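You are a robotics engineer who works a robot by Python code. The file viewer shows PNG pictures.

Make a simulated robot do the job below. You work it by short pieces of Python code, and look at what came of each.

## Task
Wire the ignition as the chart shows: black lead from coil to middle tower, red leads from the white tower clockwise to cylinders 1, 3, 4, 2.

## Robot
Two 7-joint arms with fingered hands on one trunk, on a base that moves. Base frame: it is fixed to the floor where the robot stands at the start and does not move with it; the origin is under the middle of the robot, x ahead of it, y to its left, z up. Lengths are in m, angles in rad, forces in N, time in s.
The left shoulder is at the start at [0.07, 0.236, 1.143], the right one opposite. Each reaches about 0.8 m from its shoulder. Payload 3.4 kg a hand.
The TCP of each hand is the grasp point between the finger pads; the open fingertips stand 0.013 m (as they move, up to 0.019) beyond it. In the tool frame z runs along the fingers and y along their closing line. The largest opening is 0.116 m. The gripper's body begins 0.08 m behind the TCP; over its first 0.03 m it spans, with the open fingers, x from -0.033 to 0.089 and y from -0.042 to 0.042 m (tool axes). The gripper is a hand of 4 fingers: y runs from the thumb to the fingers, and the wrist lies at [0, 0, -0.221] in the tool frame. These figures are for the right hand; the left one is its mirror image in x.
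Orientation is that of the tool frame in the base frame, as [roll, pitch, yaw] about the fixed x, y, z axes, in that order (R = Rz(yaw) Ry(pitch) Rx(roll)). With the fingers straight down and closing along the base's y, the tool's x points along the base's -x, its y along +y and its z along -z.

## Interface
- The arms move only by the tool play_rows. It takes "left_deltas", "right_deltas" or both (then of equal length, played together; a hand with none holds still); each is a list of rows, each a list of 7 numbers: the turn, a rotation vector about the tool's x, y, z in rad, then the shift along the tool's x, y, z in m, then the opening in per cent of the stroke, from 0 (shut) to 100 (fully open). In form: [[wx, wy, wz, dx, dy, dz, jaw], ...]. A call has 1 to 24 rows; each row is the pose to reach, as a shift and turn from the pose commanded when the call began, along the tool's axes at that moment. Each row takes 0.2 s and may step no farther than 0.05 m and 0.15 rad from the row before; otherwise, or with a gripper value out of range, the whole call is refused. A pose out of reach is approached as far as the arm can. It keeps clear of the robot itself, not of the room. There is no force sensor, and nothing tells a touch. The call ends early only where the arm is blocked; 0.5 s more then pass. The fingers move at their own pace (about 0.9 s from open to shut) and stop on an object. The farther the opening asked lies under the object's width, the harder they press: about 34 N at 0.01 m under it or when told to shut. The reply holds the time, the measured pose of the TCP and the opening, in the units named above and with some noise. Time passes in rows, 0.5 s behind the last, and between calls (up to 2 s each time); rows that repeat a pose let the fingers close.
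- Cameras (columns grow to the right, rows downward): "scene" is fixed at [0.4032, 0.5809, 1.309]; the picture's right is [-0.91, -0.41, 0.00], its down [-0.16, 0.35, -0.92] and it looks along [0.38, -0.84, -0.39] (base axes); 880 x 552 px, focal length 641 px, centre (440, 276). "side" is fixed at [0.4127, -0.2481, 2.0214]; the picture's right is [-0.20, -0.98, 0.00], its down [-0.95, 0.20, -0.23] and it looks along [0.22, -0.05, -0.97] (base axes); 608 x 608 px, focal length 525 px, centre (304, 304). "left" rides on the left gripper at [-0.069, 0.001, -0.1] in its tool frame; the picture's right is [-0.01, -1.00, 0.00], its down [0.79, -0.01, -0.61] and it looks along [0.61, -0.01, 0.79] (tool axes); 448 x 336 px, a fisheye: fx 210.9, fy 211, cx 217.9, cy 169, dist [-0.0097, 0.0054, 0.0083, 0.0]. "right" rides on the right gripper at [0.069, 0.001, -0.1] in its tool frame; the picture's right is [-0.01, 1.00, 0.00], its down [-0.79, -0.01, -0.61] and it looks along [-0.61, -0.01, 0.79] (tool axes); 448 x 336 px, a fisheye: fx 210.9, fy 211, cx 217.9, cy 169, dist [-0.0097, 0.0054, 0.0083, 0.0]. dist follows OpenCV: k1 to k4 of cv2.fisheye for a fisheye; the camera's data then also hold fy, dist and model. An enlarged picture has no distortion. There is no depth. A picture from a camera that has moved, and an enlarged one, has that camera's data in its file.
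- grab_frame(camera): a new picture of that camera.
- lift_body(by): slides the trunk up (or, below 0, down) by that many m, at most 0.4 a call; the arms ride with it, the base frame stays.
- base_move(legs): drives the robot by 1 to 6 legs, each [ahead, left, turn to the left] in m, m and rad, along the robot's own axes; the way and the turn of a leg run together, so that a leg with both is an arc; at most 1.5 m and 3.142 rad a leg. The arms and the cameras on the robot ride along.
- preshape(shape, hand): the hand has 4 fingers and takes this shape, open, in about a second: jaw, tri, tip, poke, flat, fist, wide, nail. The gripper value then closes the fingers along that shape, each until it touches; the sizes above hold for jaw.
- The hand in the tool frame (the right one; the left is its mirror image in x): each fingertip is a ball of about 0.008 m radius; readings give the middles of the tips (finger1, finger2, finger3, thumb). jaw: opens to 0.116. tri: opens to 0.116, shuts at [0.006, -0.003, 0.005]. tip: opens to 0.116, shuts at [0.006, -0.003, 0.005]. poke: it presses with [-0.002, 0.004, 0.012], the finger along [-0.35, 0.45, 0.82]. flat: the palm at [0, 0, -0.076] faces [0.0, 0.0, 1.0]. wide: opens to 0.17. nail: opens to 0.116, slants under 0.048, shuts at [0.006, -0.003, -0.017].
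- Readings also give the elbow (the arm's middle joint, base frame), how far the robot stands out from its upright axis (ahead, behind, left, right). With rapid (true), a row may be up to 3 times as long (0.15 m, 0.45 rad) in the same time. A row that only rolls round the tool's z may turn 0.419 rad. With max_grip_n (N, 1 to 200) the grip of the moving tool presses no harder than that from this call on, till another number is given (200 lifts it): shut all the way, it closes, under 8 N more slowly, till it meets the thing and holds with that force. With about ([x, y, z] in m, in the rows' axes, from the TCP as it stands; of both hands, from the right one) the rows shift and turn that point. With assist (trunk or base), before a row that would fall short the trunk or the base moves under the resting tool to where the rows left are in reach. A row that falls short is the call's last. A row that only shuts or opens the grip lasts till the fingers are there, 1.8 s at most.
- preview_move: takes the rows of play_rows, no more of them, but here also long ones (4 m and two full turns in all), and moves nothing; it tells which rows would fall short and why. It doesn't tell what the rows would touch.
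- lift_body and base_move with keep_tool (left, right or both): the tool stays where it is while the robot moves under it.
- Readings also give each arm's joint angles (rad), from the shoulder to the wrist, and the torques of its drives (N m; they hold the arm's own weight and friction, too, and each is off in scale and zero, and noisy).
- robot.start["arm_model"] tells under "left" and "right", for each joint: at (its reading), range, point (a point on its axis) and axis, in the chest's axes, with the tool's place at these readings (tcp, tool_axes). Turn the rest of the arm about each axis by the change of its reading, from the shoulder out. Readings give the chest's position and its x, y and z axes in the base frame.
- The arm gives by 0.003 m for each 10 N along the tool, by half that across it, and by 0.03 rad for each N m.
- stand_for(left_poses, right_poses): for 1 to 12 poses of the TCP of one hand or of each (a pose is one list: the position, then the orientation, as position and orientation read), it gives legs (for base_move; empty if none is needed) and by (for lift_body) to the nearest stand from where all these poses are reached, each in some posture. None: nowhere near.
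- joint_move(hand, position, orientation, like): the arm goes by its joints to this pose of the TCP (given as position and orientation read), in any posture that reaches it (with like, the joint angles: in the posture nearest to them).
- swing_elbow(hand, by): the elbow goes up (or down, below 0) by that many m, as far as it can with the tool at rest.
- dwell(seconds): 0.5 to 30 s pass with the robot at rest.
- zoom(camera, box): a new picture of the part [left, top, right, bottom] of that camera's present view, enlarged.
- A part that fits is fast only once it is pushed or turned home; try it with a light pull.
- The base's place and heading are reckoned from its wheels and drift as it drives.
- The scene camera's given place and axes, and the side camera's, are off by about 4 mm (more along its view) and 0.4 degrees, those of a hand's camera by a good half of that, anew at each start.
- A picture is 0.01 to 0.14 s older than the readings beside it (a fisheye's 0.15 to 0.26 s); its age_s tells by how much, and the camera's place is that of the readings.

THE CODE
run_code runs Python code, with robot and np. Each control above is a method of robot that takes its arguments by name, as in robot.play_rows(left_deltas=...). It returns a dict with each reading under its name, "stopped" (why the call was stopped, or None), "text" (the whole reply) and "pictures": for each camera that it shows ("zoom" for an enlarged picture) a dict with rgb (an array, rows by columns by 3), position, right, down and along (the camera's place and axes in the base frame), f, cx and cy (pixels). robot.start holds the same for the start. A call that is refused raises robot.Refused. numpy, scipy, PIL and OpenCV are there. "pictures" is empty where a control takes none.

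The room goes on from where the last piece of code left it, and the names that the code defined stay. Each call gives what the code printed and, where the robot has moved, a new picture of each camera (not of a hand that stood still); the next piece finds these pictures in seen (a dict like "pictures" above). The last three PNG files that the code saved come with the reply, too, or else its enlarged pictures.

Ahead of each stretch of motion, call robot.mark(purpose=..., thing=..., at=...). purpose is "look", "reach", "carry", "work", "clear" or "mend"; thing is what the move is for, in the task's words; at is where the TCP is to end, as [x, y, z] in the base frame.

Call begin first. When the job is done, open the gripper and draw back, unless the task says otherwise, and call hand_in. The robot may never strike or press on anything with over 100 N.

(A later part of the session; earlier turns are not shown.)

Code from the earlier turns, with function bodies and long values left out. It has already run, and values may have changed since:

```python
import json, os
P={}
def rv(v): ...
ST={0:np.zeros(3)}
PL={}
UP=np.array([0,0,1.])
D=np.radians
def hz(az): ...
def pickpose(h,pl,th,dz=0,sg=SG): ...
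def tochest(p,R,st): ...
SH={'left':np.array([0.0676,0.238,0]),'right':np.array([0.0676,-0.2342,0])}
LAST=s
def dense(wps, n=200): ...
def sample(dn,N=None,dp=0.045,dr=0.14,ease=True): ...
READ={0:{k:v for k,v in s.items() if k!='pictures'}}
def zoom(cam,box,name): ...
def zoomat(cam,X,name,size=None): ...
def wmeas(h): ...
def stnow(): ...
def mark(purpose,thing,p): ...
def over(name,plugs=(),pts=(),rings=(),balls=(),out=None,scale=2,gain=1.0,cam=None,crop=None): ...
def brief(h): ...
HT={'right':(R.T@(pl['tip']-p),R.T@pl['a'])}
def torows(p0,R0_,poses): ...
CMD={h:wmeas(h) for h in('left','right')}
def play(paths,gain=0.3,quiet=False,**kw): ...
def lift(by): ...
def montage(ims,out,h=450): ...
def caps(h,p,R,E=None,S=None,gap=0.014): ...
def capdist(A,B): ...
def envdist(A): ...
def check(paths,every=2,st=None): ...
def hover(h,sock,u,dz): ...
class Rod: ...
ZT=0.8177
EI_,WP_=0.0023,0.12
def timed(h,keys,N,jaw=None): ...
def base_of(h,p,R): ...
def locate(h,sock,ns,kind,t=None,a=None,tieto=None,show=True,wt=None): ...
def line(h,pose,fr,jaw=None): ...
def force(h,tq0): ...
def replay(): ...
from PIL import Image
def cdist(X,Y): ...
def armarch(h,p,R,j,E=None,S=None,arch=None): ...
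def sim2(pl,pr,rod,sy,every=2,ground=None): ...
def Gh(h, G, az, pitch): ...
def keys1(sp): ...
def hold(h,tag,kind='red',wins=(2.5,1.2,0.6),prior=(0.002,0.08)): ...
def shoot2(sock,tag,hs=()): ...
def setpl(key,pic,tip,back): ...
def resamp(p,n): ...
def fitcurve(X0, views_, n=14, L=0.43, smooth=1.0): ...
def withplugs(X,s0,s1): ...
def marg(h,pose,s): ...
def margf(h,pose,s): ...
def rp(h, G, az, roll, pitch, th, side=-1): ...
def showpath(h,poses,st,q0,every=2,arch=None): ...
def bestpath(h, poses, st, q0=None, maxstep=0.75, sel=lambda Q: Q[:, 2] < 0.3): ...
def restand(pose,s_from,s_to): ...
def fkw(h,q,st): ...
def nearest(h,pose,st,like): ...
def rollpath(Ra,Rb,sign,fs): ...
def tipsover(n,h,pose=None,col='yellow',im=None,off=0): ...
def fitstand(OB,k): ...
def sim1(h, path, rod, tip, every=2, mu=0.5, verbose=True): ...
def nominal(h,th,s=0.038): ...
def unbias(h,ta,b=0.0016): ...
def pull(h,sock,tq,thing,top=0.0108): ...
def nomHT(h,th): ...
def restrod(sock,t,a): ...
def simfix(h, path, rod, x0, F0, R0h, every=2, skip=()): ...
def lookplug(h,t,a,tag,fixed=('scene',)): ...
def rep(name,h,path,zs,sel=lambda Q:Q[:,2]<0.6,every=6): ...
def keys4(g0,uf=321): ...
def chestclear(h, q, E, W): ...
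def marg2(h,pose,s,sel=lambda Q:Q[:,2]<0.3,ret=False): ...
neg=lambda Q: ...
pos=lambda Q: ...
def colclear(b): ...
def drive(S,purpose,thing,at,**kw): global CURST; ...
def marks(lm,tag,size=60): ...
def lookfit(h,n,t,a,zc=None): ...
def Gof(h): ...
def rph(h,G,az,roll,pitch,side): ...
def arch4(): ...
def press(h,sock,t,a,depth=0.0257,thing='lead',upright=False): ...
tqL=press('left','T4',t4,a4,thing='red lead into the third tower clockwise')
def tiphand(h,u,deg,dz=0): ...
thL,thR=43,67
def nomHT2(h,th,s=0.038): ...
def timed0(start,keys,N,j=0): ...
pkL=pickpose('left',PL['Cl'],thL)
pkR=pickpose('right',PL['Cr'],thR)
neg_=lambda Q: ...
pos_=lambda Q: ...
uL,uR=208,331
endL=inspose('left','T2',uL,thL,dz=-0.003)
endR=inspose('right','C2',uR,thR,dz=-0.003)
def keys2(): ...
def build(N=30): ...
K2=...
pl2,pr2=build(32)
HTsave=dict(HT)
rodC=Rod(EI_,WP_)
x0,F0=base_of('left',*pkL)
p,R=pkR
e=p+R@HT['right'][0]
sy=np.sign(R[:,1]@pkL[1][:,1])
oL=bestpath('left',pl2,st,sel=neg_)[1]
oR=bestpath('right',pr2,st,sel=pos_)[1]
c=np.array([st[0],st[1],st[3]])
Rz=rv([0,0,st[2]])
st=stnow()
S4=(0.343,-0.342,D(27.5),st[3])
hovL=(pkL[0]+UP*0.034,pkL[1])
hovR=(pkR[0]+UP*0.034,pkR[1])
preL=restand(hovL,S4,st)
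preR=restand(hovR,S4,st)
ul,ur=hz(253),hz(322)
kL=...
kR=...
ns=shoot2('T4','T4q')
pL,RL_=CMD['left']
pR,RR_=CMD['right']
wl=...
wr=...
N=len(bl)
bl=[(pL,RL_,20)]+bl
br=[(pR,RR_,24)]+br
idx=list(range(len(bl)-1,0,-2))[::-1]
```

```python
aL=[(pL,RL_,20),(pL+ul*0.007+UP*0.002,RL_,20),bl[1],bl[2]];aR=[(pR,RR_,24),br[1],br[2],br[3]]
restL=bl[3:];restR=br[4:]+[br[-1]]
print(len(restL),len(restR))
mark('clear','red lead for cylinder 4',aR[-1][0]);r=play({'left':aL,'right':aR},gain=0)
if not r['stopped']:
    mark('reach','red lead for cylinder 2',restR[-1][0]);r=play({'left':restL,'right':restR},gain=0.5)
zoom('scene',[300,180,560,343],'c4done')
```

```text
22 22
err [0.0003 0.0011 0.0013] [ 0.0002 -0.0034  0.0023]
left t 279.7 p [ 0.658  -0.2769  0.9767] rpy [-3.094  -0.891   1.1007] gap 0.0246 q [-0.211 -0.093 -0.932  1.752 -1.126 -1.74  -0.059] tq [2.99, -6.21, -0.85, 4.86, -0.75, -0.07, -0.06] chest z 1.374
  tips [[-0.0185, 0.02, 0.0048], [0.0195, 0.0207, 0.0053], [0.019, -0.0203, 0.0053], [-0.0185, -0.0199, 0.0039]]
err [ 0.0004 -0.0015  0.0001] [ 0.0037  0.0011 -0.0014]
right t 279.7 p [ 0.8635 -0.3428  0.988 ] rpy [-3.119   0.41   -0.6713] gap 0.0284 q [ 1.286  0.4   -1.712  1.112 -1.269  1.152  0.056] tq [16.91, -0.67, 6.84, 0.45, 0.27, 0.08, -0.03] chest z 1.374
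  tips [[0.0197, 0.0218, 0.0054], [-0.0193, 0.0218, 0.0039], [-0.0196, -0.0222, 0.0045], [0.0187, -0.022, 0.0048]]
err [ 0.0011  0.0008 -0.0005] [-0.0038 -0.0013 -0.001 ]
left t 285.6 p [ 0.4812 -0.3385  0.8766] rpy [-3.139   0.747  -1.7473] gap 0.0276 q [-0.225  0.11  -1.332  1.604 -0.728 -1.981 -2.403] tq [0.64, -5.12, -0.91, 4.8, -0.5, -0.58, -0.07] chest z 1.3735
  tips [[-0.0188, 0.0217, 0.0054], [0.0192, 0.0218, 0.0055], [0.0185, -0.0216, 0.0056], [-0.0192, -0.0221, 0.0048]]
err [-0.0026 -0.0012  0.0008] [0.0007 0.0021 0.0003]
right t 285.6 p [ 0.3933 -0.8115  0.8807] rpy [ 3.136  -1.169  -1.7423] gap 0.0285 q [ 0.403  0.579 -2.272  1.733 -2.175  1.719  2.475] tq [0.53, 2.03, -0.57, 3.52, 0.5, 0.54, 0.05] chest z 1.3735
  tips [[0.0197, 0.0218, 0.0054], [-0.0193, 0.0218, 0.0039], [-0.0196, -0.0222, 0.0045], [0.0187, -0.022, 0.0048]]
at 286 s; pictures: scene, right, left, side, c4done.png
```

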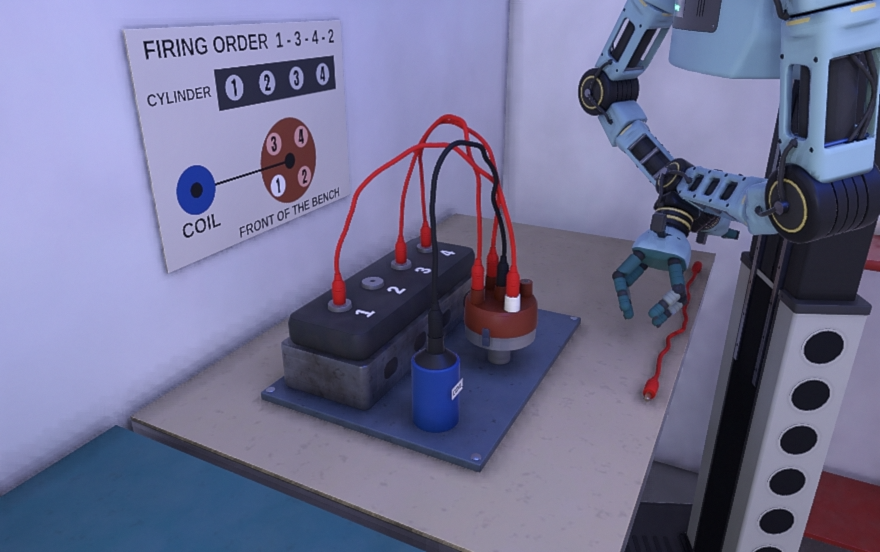

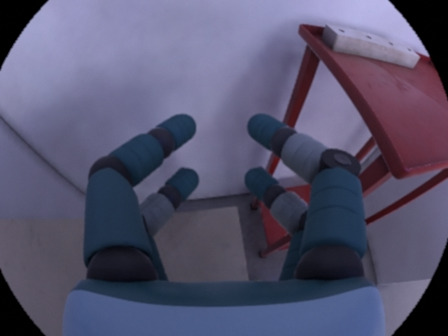

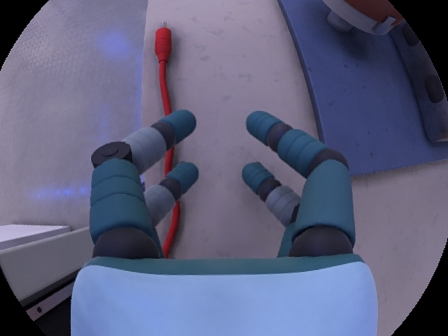

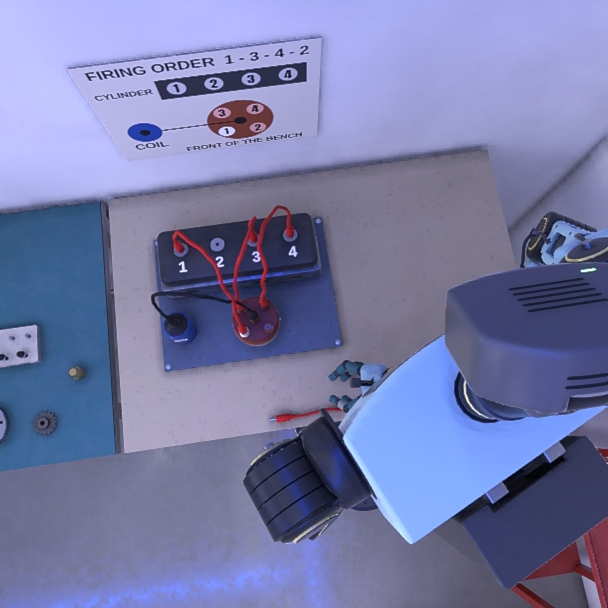

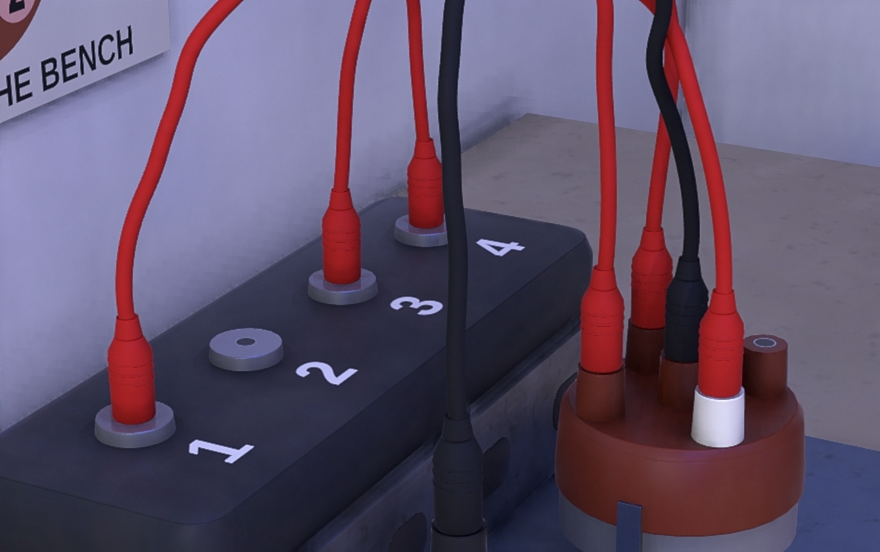

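```python
r=drive(S4,'reach','red lead for cylinder 2',hovR[0])
print(CMD['left'][0]-hovL[0],CMD['right'][0]-hovR[0])
print(ST)
```

```text
[0.0324 0.1199] 0.12127879964372518
[0.3498, -0.3513, 0.498] (np.float64(0.3435958550224675), np.float64(-0.343795718281132), np.float64(0.48268674465471545), np.float64(1.3744)) None
left t 287.8 p [ 0.4459 -0.2029  0.876 ] rpy [-3.14    0.746  -1.6213] gap 0.0276 q [-0.225  0.108 -1.332  1.602 -0.728 -1.981 -2.403] tq [0.05, -4.26, -0.59, 4.66, -0.46, -0.51, -0.09] chest z 1.3744
  tips [[-0.0188, 0.0217, 0.0054], [0.0192, 0.0218, 0.0055], [0.0185, -0.0216, 0.0056], [-0.0192, -0.0221, 0.0048]]
right t 287.8 p [ 0.4213 -0.6818  0.8816] rpy [ 3.135  -1.17   -1.6183] gap 0.0285 q [ 0.403  0.579 -2.272  1.733 -2.175  1.719  2.475] tq [0.46, 1.76, -0.33, 3.64, 0.48, 0.55, 0.05] chest z 1.3744
  tips [[0.0197, 0.0218, 0.0054], [-0.0193, 0.0218, 0.0039], [-0.0196, -0.0222, 0.0045], [0.0187, -0.022, 0.0048]]
[ 0.0028  0.0013 -0.0011] [0.0047 0.0002 0.0017]
{0: array([0., 0., 0.]), 1: array([-0.0027,  0.0047,  0.001 ]), 2: array([-0.002 ,  0.0064, -0.0129]), 3: array([-0.0026,  0.0117, -0.0153]), 4: array([-0.0026,  0.0117, -0.0153])}
at 288 s; pictures: scene, right, left, side
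```

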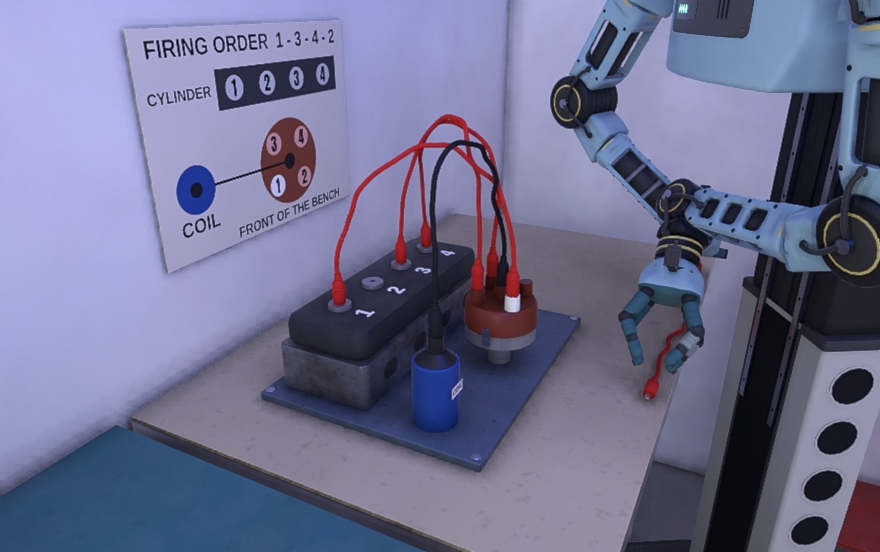

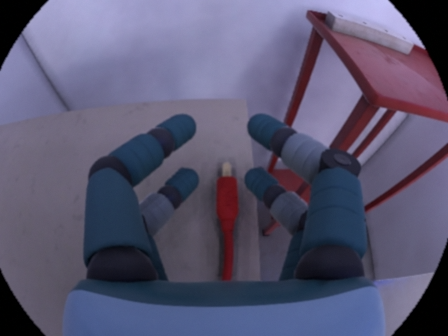

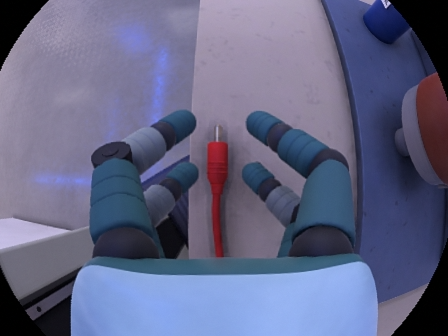

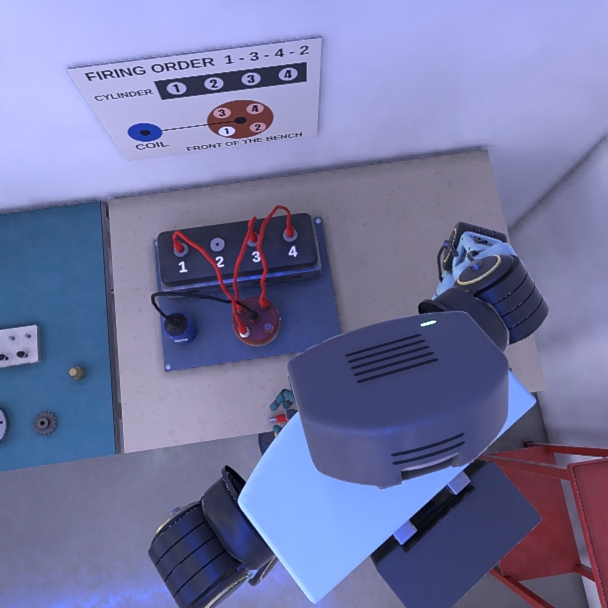

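```python
res={}
for h,key in(('left','Cl'),('right','Cr')):
    n=h[0]+'C0';t,a=PL[key]['tip'],PL[key]['a'];zoomat(h,t-0.025*a,n,130);os.remove(n+'.png')
    res[h]=lookfit(h,n,t,a);Image.open('v1.png').save(h+'_v.png')
os.remove('v1.png')
t,a=PL['Cl']['tip'],PL['Cl']['a'];ims=[]
for cam,n2,sz in(('scene','cC0',None),('side','sC0',70)):
    zoomat(cam,t-0.035*a+UP*0.02,n2,sz);os.remove(n2+'.png');ims.append(tipsover(n2,'left',im=over(n2,[(t,a)],out='none',scale=1,gain=1.3)))
montage(ims,'v2.png',552)
```

```text
plug tip [ 0.445  -0.1666  0.8217] axis [ 0.0566  0.9962 -0.0658] n {'lC0': 132} med 0.25
plug - expected [ 0.0002  0.0099 -0.0002] az 86.7
on its plane [0.0002 0.0097 0.    ]
plug tip [ 0.4137 -0.7122  0.8252] axis [-0.059  -0.9963 -0.0626] n {'rC0': 147} med 0.05
plug - expected [-0.0007  0.0056  0.003 ] az 266.6
on its plane [-0.0009  0.0047  0.    ]
at 288 s; pictures: left_v.png, right_v.png, v2.png
```

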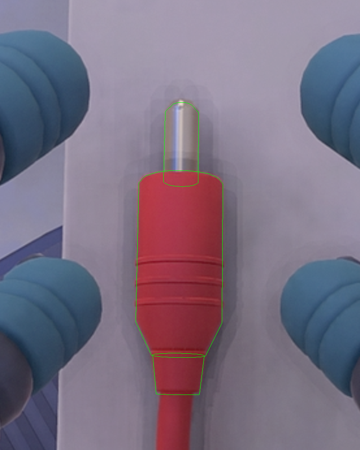

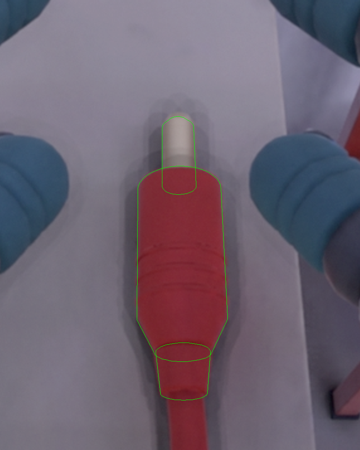

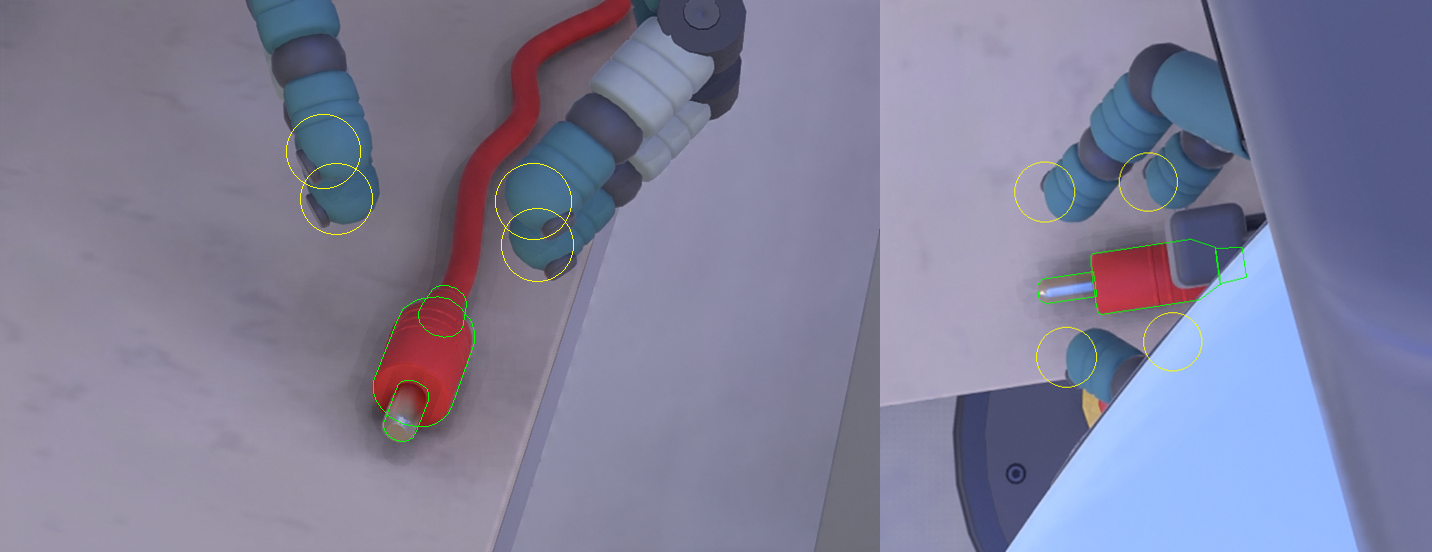

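```python
ST[4]=ST[4]+[0,-0.0068,0.003]
for h in CMD: CMD[h]=wmeas(h)
st=stnow();print(st,CMD['left'][0]-hovL[0],CMD['right'][0]-hovR[0])
pkL=pickpose('left',PL['Cl'],thL);pkR=pickpose('right',PL['Cr'],thR)
gL=(pkL[0]+[0,0.0005,0.0001],pkL[1]);gR=(pkR[0]+[0,-0.0008,0.0002],pkR[1])
def desc(h,g):
    p,R=CMD[h];out=line(h,g,[0.5,0.9,1,1,1],jaw=24);zs=[0.25,0.6,0.88,1,1]
    return [(np.r_[q[0][:2],p[2]+(g[0][2]-p[2])*f],q[1],24) for q,f in zip(out,zs)]+[(*g,0)]
pa={'left':desc('left',gL),'right':desc('right',gR)}
txt=robot.preview_move(**{h+'_deltas':torows(*CMD[h],v) for h,v in pa.items()})['text'];print(txt[:200])
if 'every row is in reach' in txt:
    mark('reach','red lead for cylinder 2',gR[0]);r=play(pa,gain=0)
    HT['left']=nominal('left',thL);HT['right']=nominal('right',thR)
    hl=hold('left','C1',wins=(2.5,1.2,0.6),prior=(0.002,0.03));hr=hold('right','C1',wins=(2.5,1.2,0.6),prior=(0.002,0.03));print(HT,hl,unbias('right',hr))
```

```text
(np.float64(0.3434559504998968), np.float64(-0.3502982575383068), np.float64(0.48568674465471545), np.float64(1.3743999999999998)) [ 0.0022 -0.0049 -0.0011] [ 0.0056 -0.0061  0.0017]
every row is in reach
left fingertips at the last pose, as now bent (base frame): [[0.422, -0.188, 0.854], [0.421, -0.216, 0.828], [0.465, -0.218, 0.828], [0.466, -0.19, 0.854]]
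right fingertips at th
err [-0.0028 -0.0004  0.0007] [ 0.0029  0.0061 -0.0007]
left t 294.2 p [ 0.4403 -0.204   0.8439] rpy [ 3.133   0.753  -1.6333] gap 0.008 q [-0.258  0.087 -1.271  1.478 -0.757 -1.864 -2.381] tq [2.52, -5.78, -0.61, 5.59, -1.2, 0.49, 0.06] chest z 1.3752
  tips [[-0.0193, 0.0051, 0.0041], [0.0193, 0.0193, 0.003], [0.0192, -0.0067, -0.0005], [-0.019, -0.004, 0.0019]]
err [-0.0022 -0.0005  0.0004] [-0.0048 -0.0031  0.0081]
right t 294.2 p [ 0.4144 -0.6833  0.8465] rpy [-3.133  -1.174  -1.6263] gap 0.0025 q [ 0.344  0.487 -2.25   1.541 -2.164  1.665  2.41 ] tq [0.35, 0.25, 0.49, 3.0, -0.05, -0.59, -0.1] chest z 1.3752
  tips [[0.0192, 0.0059, 0.004], [-0.0188, 0.0099, 0.0032], [-0.0194, -0.0161, 0.005], [0.0191, -0.002, 0.0033]]
plug tip [-0.0078  0.0045  0.034 ] axis [-0.7265 -0.0753  0.6831] n {'lC1': 86} med 0.24
grip s 0.0229 toward camera -0.0028 lateral 0.0075 theta 43.2
plug tip [-0.0056 -0.0012  0.0425] axis [0.3583 0.0152 0.9335] n {'rC1': 88} med 0.2
grip s 0.0237 toward camera -0.0009 lateral -0.0018 theta 69.0
{'right': (array([-0.0042, -0.0031,  0.0395]), array([0.3907, 0.    , 0.9205])), 'left': (array([-0.0088,  0.0063,  0.0304]), array([-0.7314,  0.    ,  0.682 ]))} (array([-0.0078,  0.0045,  0.034 ]), array([-0.7265, -0.0753,  0.6831])) (array([-0.0047, -0.0012,  0.0412]), array([0.3583, 0.0152, 0.9335]))
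at 295 s; pictures: scene, right, left, side, left_v.png, right_v.png
```

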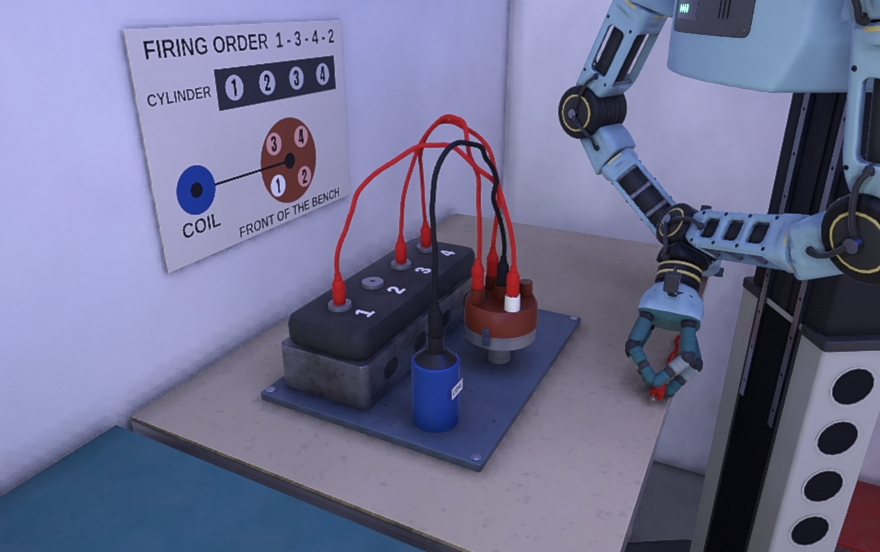

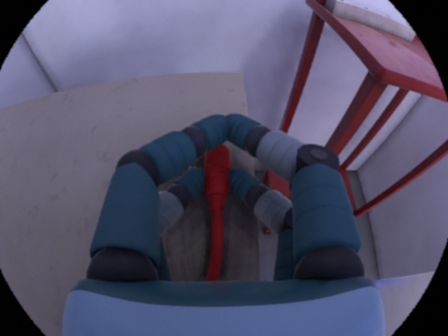

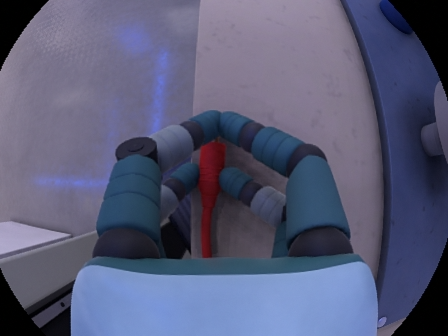

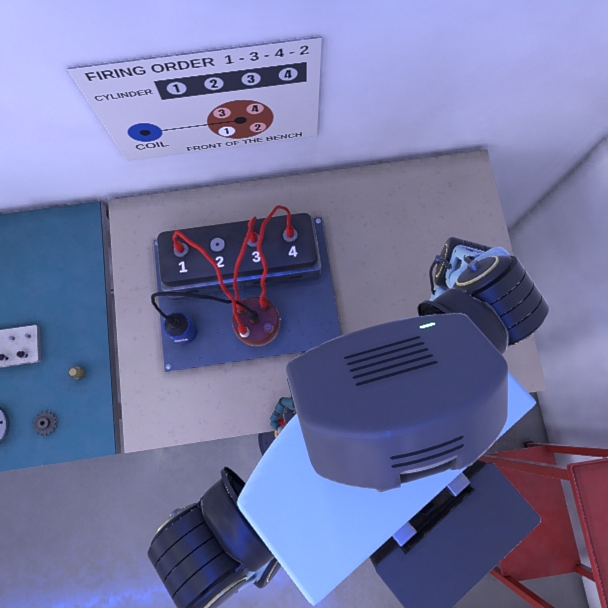

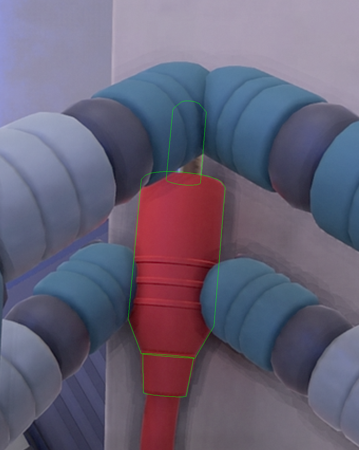

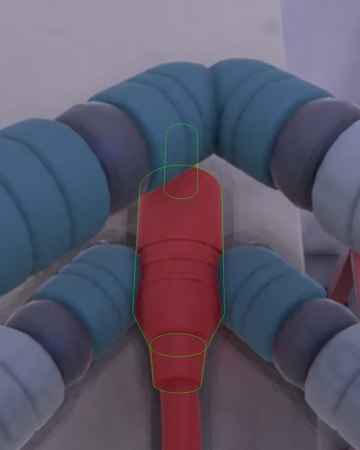

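```python
pkL,pkR=CMD['left'],CMD['right']
K2[0][1]=[0.456,-0.220,0.850];K2[0][0]=0.075
pl2,pr2=build(34)
for k in range(4): print((pl2[k][0]-pkL[0]).round(3),(pr2[k][0]-pkR[0]).round(3))
idx=list(range(33,0,-2))[::-1]
txt=robot.preview_move(left_deltas=torows(*CMD['left'],[pl2[i] for i in idx]+[(*endL,0)]),right_deltas=torows(*CMD['right'],[pr2[i] for i in idx]+[(*endR,0)]))['text'];print(txt[:700])
```

```text
max step 0.018 0.149
max step 0.043 0.115
[ 0.001 -0.     0.006] [ 0.008 -0.001  0.006]
[ 0.006 -0.002  0.016] [ 0.026 -0.003  0.017]
[ 0.013 -0.004  0.022] [ 0.049 -0.005  0.023]
[ 0.026 -0.008  0.026] [ 0.081 -0.008  0.026]
left hand would fall short: row 10, 11, 12, 13, 14, 15 (row 10: the arm would meet the robot's body; short by 0.008 m and 0.07 rad; another posture of the arm reaches the last pose; with assist the robot looks for a place from which the rows are in reach)
left fingertips at the last pose, as now bent (base frame): [[0.607, -0.235, 0.941], [0.636, -0.234, 0.969], [0.621, -0.214, 0.972], [0.601, -0.227, 0.942]]
right fingertips at the last pose, as now bent (base frame): [[0.855, -0.163, 0.947], [0.823, -0.149, 0.962], [0.835, -0.126, 0.961], [0.86, -0.155, 0.948]]
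at 297 s; pictures: scene, side
```

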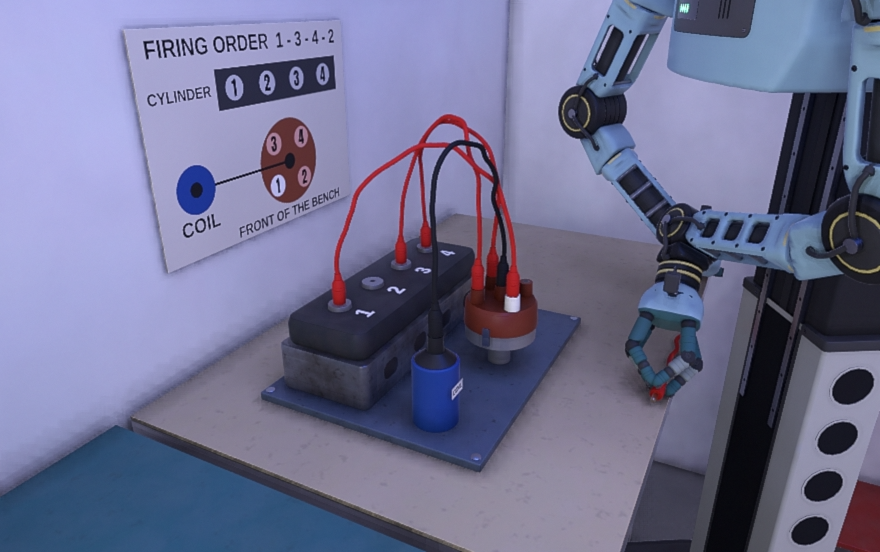

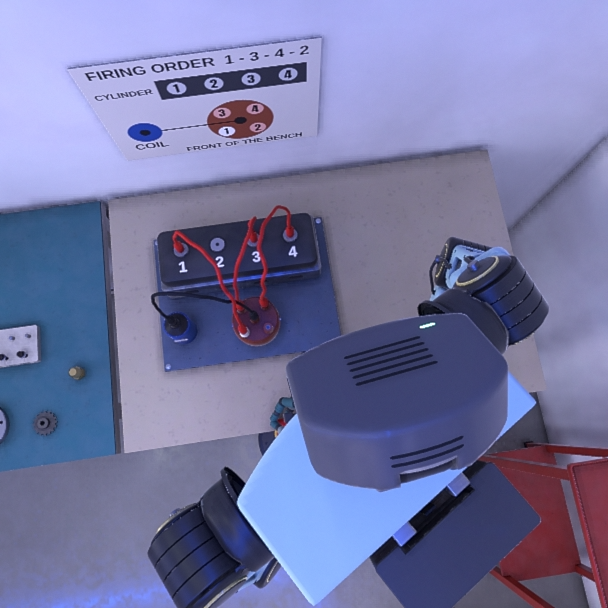

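```python
def pv(pl,pr,dz=0,ends=True,step=2):
    idx=list(range(len(pl)-1,-1,-step))[::-1];f=lambda v:[(a-UP*dz,b,c) for a,b,c in v]
    eL=[(endL[0]-UP*0.009,endL[1],0)] if ends else [];eR=[(endR[0]-UP*0.009,endR[1],0)] if ends else []
    return robot.preview_move(left_deltas=torows(*CMD['left'],f([pl[i] for i in idx]+eL)),right_deltas=torows(*CMD['right'],f([pr[i] for i in idx]+eR)))['text'].split('\nleft fingertips')[0]
for k in range(14,34,2):
    p,R=tochest(*pl2[k][:2],stnow());print(k,(p-0.221*R[:,2]).round(3))
K2[4][1]=[0.588,-0.280,0.972];K2[5][1]=[0.603,-0.265,1.010];K2[6][1]=[0.610,-0.245,1.026];K2[7][1]=[0.619,-0.228,1.024]
K2[5][6]=0.280;K2[6][6]=0.270;K2[7][6]=0.250
pl2,pr2=build(34);print([k[1].round(3).tolist() for k in keys2()[1]])
for k in range(14,34,2):
    p,R=tochest(*pl2[k][:2],stnow());print(k,(p-0.221*R[:,2]).round(3))
print(pv(pl2,pr2))
```

```text
14 [ 0.144 -0.025 -0.238]
16 [ 0.125 -0.021 -0.219]
18 [ 0.11  -0.023 -0.201]
20 [ 0.107 -0.032 -0.179]
22 [ 0.108 -0.036 -0.168]
24 [ 0.113 -0.035 -0.161]
26 [ 0.118 -0.031 -0.166]
28 [ 0.123 -0.025 -0.18 ]
30 [ 0.128 -0.021 -0.195]
32 [ 0.131 -0.018 -0.216]
max step 0.018 0.149
max step 0.044 0.115
[[0.464, -0.682, 0.85], [0.589, -0.69, 0.86], [0.714, -0.668, 0.88], [0.796, -0.591, 0.93], [0.846, -0.474, 1.015], [0.871, -0.347, 1.085], [0.88, -0.24, 1.1], [0.86, -0.163, 1.065], [0.83, -0.142, 1.01]]
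14 [ 0.145 -0.025 -0.239]
16 [ 0.129 -0.023 -0.224]
18 [ 0.119 -0.028 -0.211]
20 [ 0.118 -0.038 -0.197]
22 [ 0.119 -0.042 -0.189]
24 [ 0.122 -0.04  -0.185]
26 [ 0.126 -0.035 -0.189]
28 [ 0.128 -0.027 -0.197]
30 [ 0.13  -0.022 -0.206]
32 [ 0.132 -0.018 -0.218]
left hand would fall short: row 11, 12, 13, 14 (row 11: the arm would meet the robot's body; short by 0.004 m and 0.052 rad; another posture of the arm reaches the last pose; with assist the robot looks for a place from which the rows are in reach)
at 299 s; pictures: scene, side
```

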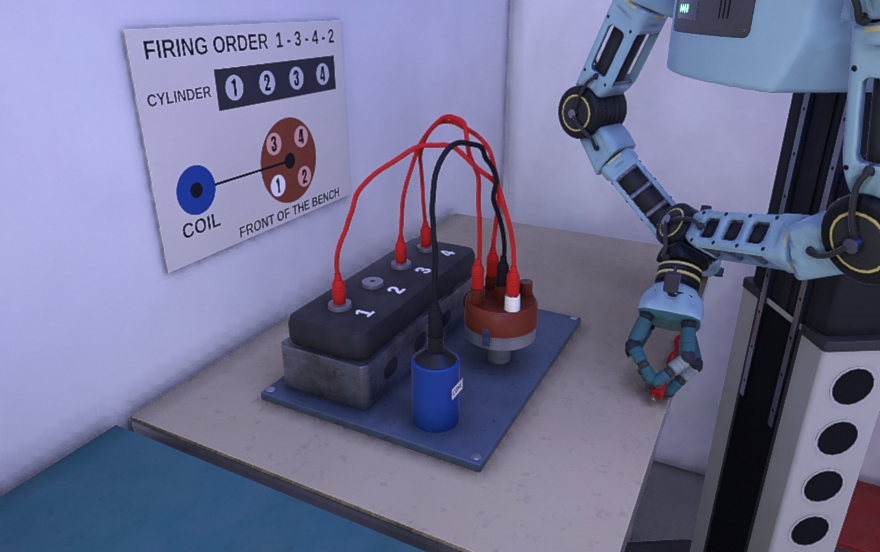

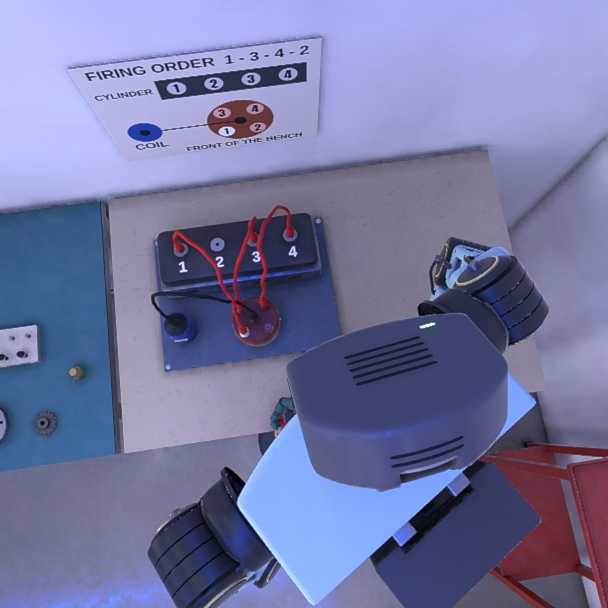

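```python
print('0.02:',pv(pl2,pr2,0.02));print('0.025:',pv(pl2,pr2,0.025))
HTsave=dict(HT);HT['left']=nomHT2('left',thL);HT['right']=nomHT2('right',thR)
rodC=Rod(EI_,WP_);x0,F0=base_of('left',*pkL);p,R=pkR;e=p+R@HT['right'][0];rodC.init([x0,(x0+e)/2+UP*0.002,e],F0);sy=np.sign(R[:,1]@pkL[1][:,1])
oo=sim2(pl2,pr2,rodC,sy,every=2,ground=lambda X:np.full(len(X),ZT))
HT.update(HTsave)
print([envdist(caps('left',*q[:2]))[0] for q in pl2])
```

```text
0.02: every row is in reach
0.025: every row is in reach
0 pivot L -0.014 R 0.012 F 1.16 apex [ 0.44 -0.24  0.83] arch {'K': 0.259, '1': 0.247, '3': 0.286, '4': 0.276} (0.167, 'prox', '1') (0.297, 'wrist', '4') own (0.032, 'tip') (0.01, 'box')
2 pivot L -0.021 R 0.019 F 0.33 apex [ 0.46 -0.26  0.85] arch {'K': 0.238, '1': 0.227, '3': 0.266, '4': 0.254} (0.147, 'prox', '1') (0.279, 'wrist', '4') own (0.032, 'tip') (0.019, 'box')
4 pivot L -0.023 R 0.021 F 0.36 apex [ 0.49 -0.28  0.86] arch {'K': 0.21, '1': 0.202, '3': 0.238, '4': 0.224} (0.123, 'prox', '1') (0.252, 'wrist', '4') own (0.032, 'tip') (0.022, 'box')
6 pivot L -0.024 R 0.022 F 0.44 apex [ 0.53 -0.29  0.87] arch {'K': 0.185, '1': 0.182, '3': 0.214, '4': 0.195} (0.104, 'prox', '1') (0.238, 'wrist', '4') own (0.032, 'tip') (0.025, 'box')
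8 pivot L -0.020 R 0.017 F 0.52 apex [ 0.57 -0.32  0.89] arch {'K': 0.167, '1': 0.169, '3': 0.197, '4': 0.172} (0.091, 'prox', '1') (0.206, 'wrist', '4') own (0.032, 'tip') (0.024, 'box')
10 pivot L -0.008 R 0.005 F 0.50 apex [ 0.67 -0.44  0.95] arch {'K': 0.153, '1': 0.158, '3': 0.184, '4': 0.152} (0.085, 'prox', '1') (0.19, 'wrist', '4') own (0.032, 'tip') (0.011, 'box')
12 pivot L -0.003 R 0.001 F 0.45 apex [ 0.69 -0.44  1.01] arch {'K': 0.138, '1': 0.148, '3': 0.171, '4': 0.134} (0.08, 'prox', 'K') (0.183, 'wrist', '4') own (0.032, 'tip') (0.008, 'box')
14 pivot L -0.002 R 0.002 F 0.42 apex [ 0.71 -0.42  1.06] arch {'K': 0.123, '1': 0.136, '3': 0.158, '4': 0.117} (0.073, 'prox', 'K') (0.181, 'wrist', '4') own (0.032, 'tip') (0.009, 'box')
16 pivot L -0.000 R 0.003 F 0.39 apex [ 0.73 -0.4   1.11] arch {'K': 0.11, '1': 0.124, '3': 0.145, '4': 0.098} (0.073, 'prox', 'K') (0.167, 'prox', '4') own (0.032, 'tip') (0.013, 'box')
18 pivot L 0.001 R 0.005 F 0.37 apex [ 0.74 -0.36  1.16] arch {'K': 0.099, '1': 0.113, '3': 0.123, '4': 0.077} (0.076, 'prox', '1') (0.114, 'prox', '4') own (0.032, 'tip') (0.015, 'box')
20 pivot L 0.002 R 0.007 F 0.36 apex [ 0.75 -0.32  1.2 ] arch {'K': 0.088, '1': 0.102, '3': 0.087, '4': 0.055} (0.072, 'tip', 'K') (0.071, 'tip', '4') own (0.032, 'tip') (0.017, 'box')
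22 pivot L 0.002 R 0.007 F 0.36 apex [ 0.75 -0.27  1.22] arch {'K': 0.079, '1': 0.092, '3': 0.065, '4': 0.048} (0.065, 'tip', 'K') (0.041, 'tip', '4') own (0.032, 'tip') (0.018, 'box')
24 pivot L 0.001 R 0.008 F 0.35 apex [ 0.76 -0.24  1.22] arch {'K': 0.071, '1': 0.08, '3': 0.052, '4': 0.047} (0.058, 'tip', 'K') (0.037, 'tip', '4') own (0.032, 'tip') (0.019, 'box')
26 pivot L 0.000 R 0.008 F 0.35 apex [ 0.75 -0.21  1.22] arch {'K': 0.062, '1': 0.069, '3': 0.045, '4': 0.045} (0.049, 'tip', 'K') (0.039, 'prox', '4') own (0.032, 'tip') (0.019, 'box')
28 pivot L 0.000 R 0.005 F 0.36 apex [ 0.74 -0.18  1.21] arch {'K': 0.051, '1': 0.059, '3': 0.041, '4': 0.044} (0.04, 'tip', 'K') (0.029, 'prox', '3') own (0.032, 'tip') (0.016, 'box')
30 pivot L 0.000 R 0.002 F 0.36 apex [ 0.73 -0.18  1.2 ] arch {'K': 0.043, '1': 0.052, '3': 0.035, '4': 0.042} (0.032, 'tip', 'K') (0.022, 'prox', '3') own (0.032, 'tip') (0.013, 'box')
32 pivot L 0.000 R -0.001 F 0.37 apex [ 0.73 -0.18  1.19] arch {'K': 0.035, '1': 0.046, '3': 0.025, '4': 0.04} (0.025, 'tip', 'K') (0.017, 'prox', '3') own (0.032, 'tip') (0.008, 'box')
33 pivot L 0.000 R -0.002 F 0.38 apex [ 0.73 -0.18  1.19] arch {'K': 0.034, '1': 0.045, '3': 0.023, '4': 0.039} (0.023, 'tip', 'K') (0.016, 'prox', '3') own (0.032, 'tip') (0.007, 'box')
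[0.0068, 0.0171, 0.0241, 0.0278, 0.0305, 0.0332, 0.0366, 0.0365, 0.0314, 0.0277, 0.0254, 0.0268, 0.0302, 0.0329, 0.0378, 0.0447, 0.0484, 0.0506, 0.0532, 0.057, 0.0615, 0.0653, 0.0675, 0.0654, 0.0631, 0.06, 0.0559, 0.0515, 0.0473, 0.0435, 0.0394, 0.0352, 0.0308, 0.0289]
at 301 s; pictures: scene, side
```

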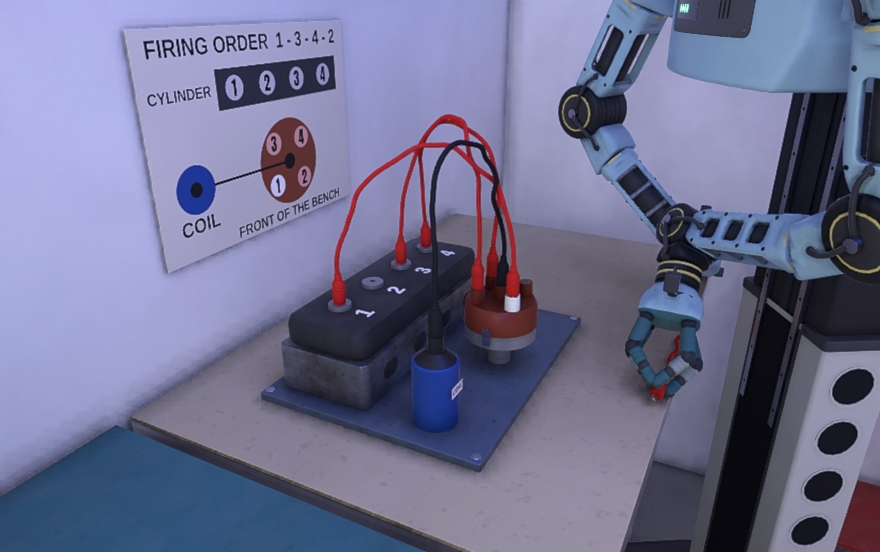

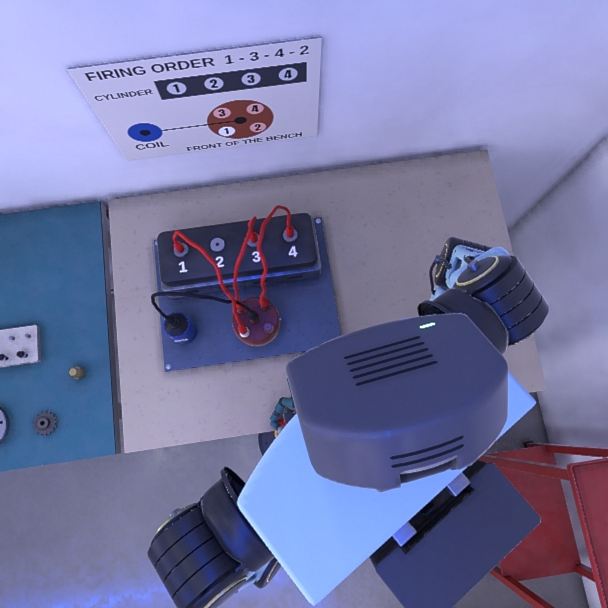

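```python
mark('carry','red lead for cylinder 2',CMD['right'][0]+UP*0.022)
r=lift(0.022)
for h in CMD: brief(h)
HT['left']=nominal('left',thL);HT['right']=nominal('right',thR)
hl=hold('left','C2',wins=(2.5,1.2,0.6),prior=(0.002,0.05));hr=hold('right','C2',wins=(2.5,1.2,0.6),prior=(0.002,0.05));print(HT,hl,unbias('right',hr))
```

```text
left err [-0.0003 -0.0009  0.0007]
right err [-0.0017  0.0003 -0.0007]
left t 302.4 p [ 0.4428 -0.2046  0.8659] rpy [ 3.141   0.753  -1.6263] gap 0.0076 q [-0.258  0.084 -1.269  1.478 -0.761 -1.861 -2.379] tq [-0.26, -4.14, -1.02, 4.67, -0.54, -0.66, -0.08] chest z 1.3976
  tips [[-0.0193, 0.0051, 0.0041], [0.0193, 0.0193, 0.003], [0.0187, -0.0065, -0.0007], [-0.019, -0.004, 0.0019]]
right t 302.4 p [ 0.4149 -0.6825  0.8674] rpy [ 3.137  -1.172  -1.6143] gap 0.0025 q [ 0.344  0.485 -2.25   1.539 -2.164  1.662  2.405] tq [0.18, 1.67, -0.57, 3.51, 0.47, 0.71, 0.1] chest z 1.3976
  tips [[0.0192, 0.0059, 0.004], [-0.0188, 0.0099, 0.0032], [-0.0194, -0.0161, 0.005], [0.0191, -0.002, 0.0033]]
plug tip [-0.0078  0.0042  0.0341] axis [-0.7401 -0.0745  0.6684] n {'lC2': 85} med 0.32
grip s 0.023 toward camera -0.0036 lateral 0.0071 theta 42.1
plug tip [-0.0054 -0.0011  0.0432] axis [0.3936 0.0156 0.9192] n {'rC2': 89} med 0.22
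grip s 0.0245 toward camera -0.0025 lateral -0.0018 theta 66.8
{'right': (array([-0.0042, -0.0031,  0.0395]), array([0.3907, 0.    , 0.9205])), 'left': (array([-0.0088,  0.0064,  0.0304]), array([-0.7314,  0.    ,  0.682 ]))} (array([-0.0078,  0.0042,  0.0341]), array([-0.7401, -0.0745,  0.6684])) (array([-0.0044, -0.0011,  0.0419]), array([0.3936, 0.0156, 0.9192]))
at 304 s; pictures: scene, right, left, side, left_v.png, right_v.png
```

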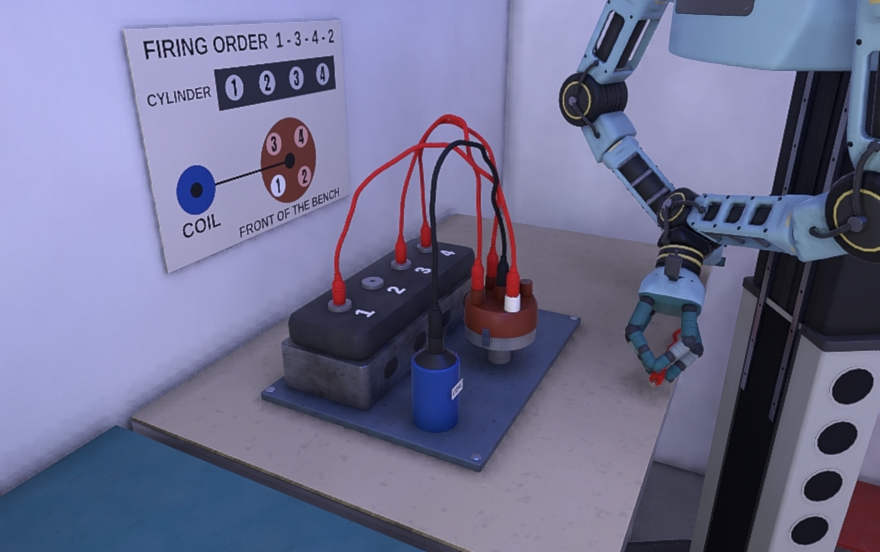

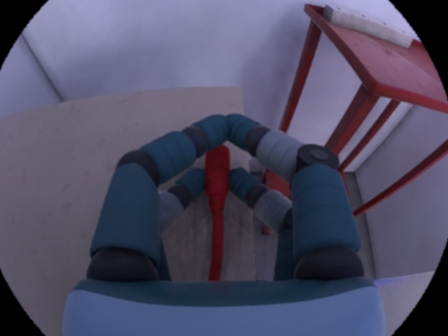

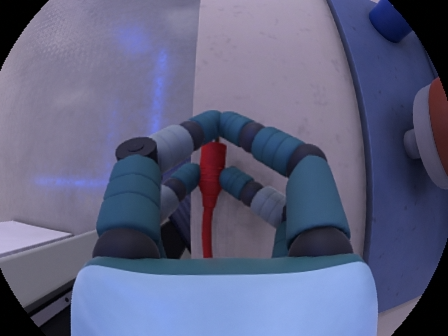

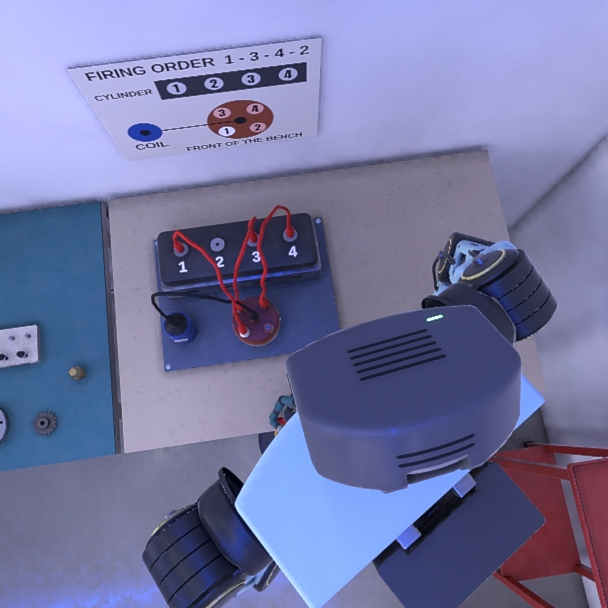

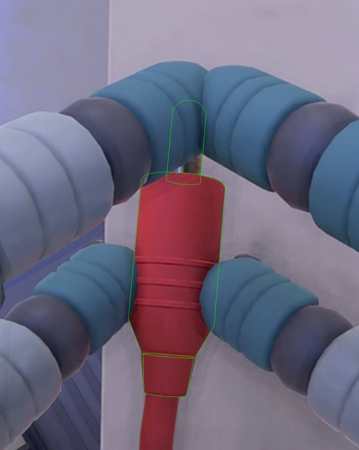

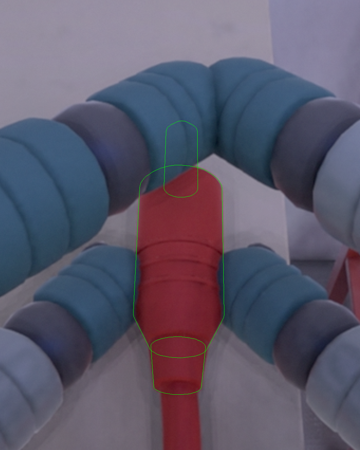

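```python
for h in('left','right'):
    last=None
    for k in sorted(READ):
        T=READ[k].get(h+'_fingertips')
        if T is None: continue
        T=np.array(T);sg=1 if h=='right' else -1;g=T[T[:,0]*sg<0]
        if len(g)!=2: continue
        d=np.linalg.norm(g[0]-g[1]);s=T[T[:,0]*sg>0]
        if np.linalg.norm(s[0]-s[1])<0.014 and (last is None or np.abs(g-last).max()>0.0012): print(h,k,READ[k].get('time',READ[k].get('t')),'sep %.4f'%d,g.round(4).tolist());last=g
```

```text
left 22 72.5 sep 0.0260 [[0.0185, 0.0127, 0.0024], [0.0193, -0.0133, 0.0034]]
left 36 156.2 sep 0.0251 [[0.019, 0.012, 0.0043], [0.0193, -0.0131, 0.0045]]
left 69 269.8 sep 0.0260 [[0.0186, 0.0119, 0.0039], [0.0193, -0.014, 0.0023]]
left 72 275.0 sep 0.0247 [[0.019, 0.0118, 0.004], [0.0183, -0.0129, 0.0036]]
left 79 294.2 sep 0.0262 [[0.0193, 0.0193, 0.003], [0.0192, -0.0067, -0.0005]]
right 5 15.3 sep 0.0285 [[-0.0189, 0.0147, 0.0045], [-0.0188, -0.0138, 0.0035]]
right 7 19.5 sep 0.0268 [[-0.0193, 0.013, 0.0042], [-0.0188, -0.0138, 0.0035]]
right 29 116.2 sep 0.0274 [[-0.0194, 0.0142, 0.004], [-0.0186, -0.0132, 0.0037]]
right 31 134.7 sep 0.0243 [[-0.0184, 0.0121, 0.0029], [-0.0191, -0.0122, 0.0034]]
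right 36 156.2 sep 0.0262 [[-0.0186, 0.0144, 0.0034], [-0.0187, -0.0118, 0.0041]]
right 48 185.6 sep 0.0246 [[-0.0192, 0.0096, 0.0028], [-0.0187, -0.015, 0.0041]]
right 49 195.9 sep 0.0252 [[-0.0193, 0.0102, 0.0046], [-0.0187, -0.015, 0.0041]]
right 51 205.8 sep 0.0247 [[-0.0185, 0.0097, 0.0027], [-0.0187, -0.015, 0.0041]]
right 54 220.8 sep 0.0238 [[-0.0189, 0.0133, 0.004], [-0.0188, -0.0105, 0.0047]]
right 60 238.2 sep 0.0266 [[-0.019, 0.0129, 0.0042], [-0.0195, -0.0137, 0.0045]]
right 61 243.7 sep 0.0089 [[-0.0186, 0.0034, 0.0043], [-0.0187, -0.0055, 0.0035]]
right 64 252.4 sep 0.0261 [[-0.0194, 0.0127, 0.0035], [-0.0192, -0.0134, 0.0045]]
right 79 294.2 sep 0.0261 [[-0.0188, 0.0099, 0.0032], [-0.0194, -0.0161, 0.005]]
at 304 s; pictures: none, as the robot has not moved
```

```python
a=np.array([-0.735,-0.075,0.674]);a/=np.linalg.norm(a);HT['left']=(np.array([0.019,0.0064,0.0035])+0.038*a,a)
t,a=nominal('right',thR,0.039);HT['right']=(t+[0,0.0012,0],a)
K2[0]=[0.06,[0.460,-0.221,0.856],90,0,7, 271,0.461,0.857,268,0,8];K2[1][1][2]=0.866;K2[1][7]=0.866;K2[1][0]=0.17;K2[2][0]=0.29;K2[3][0]=0.415
KL,KR=keys2();N=34
pl2=timed('left',[(k[0],*rph('left',*k[1:],1)) for k in KL[:-1]]+[(1,*hover('left','T2',uL,0.028))],N)
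pr2=timed('right',[(k[0],*rph('right',*k[1:],-1)) for k in KR[:-1]]+[(1,*hover('right','C2',uR,0.030))],N)
endL=(pl2[-1][0]-UP*0.045,pl2[-1][1]);endR=(pr2[-1][0]-UP*0.047,pr2[-1][1])
def Gat(h,q): t,a=HT[h];return q[0]+q[1]@(t-0.038*a)
print([round(float(np.linalg.norm(Gat('left',a)-Gat('right',b))),3) for a,b in zip([CMD['left']]+pl2,[CMD['right']]+pr2)])
txt=pv(pl2,pr2);print(txt)
print(envdist(caps('left',*endL)),envdist(caps('right',*endR)))
```

```text
left max step 0.014 0.143
right max step 0.044 0.110
[0.466, 0.464, 0.462, 0.46, 0.46, 0.459, 0.457, 0.453, 0.449, 0.443, 0.438, 0.429, 0.416, 0.401, 0.387, 0.373, 0.358, 0.343, 0.329, 0.317, 0.305, 0.296, 0.289, 0.285, 0.283, 0.281, 0.28, 0.274, 0.266, 0.258, 0.249, 0.24, 0.23, 0.22, 0.215]
every row is in reach
(0.005, 'tip', 'cap') (0.0041, 'tip', 'cover')
at 306 s; pictures: scene, side
```

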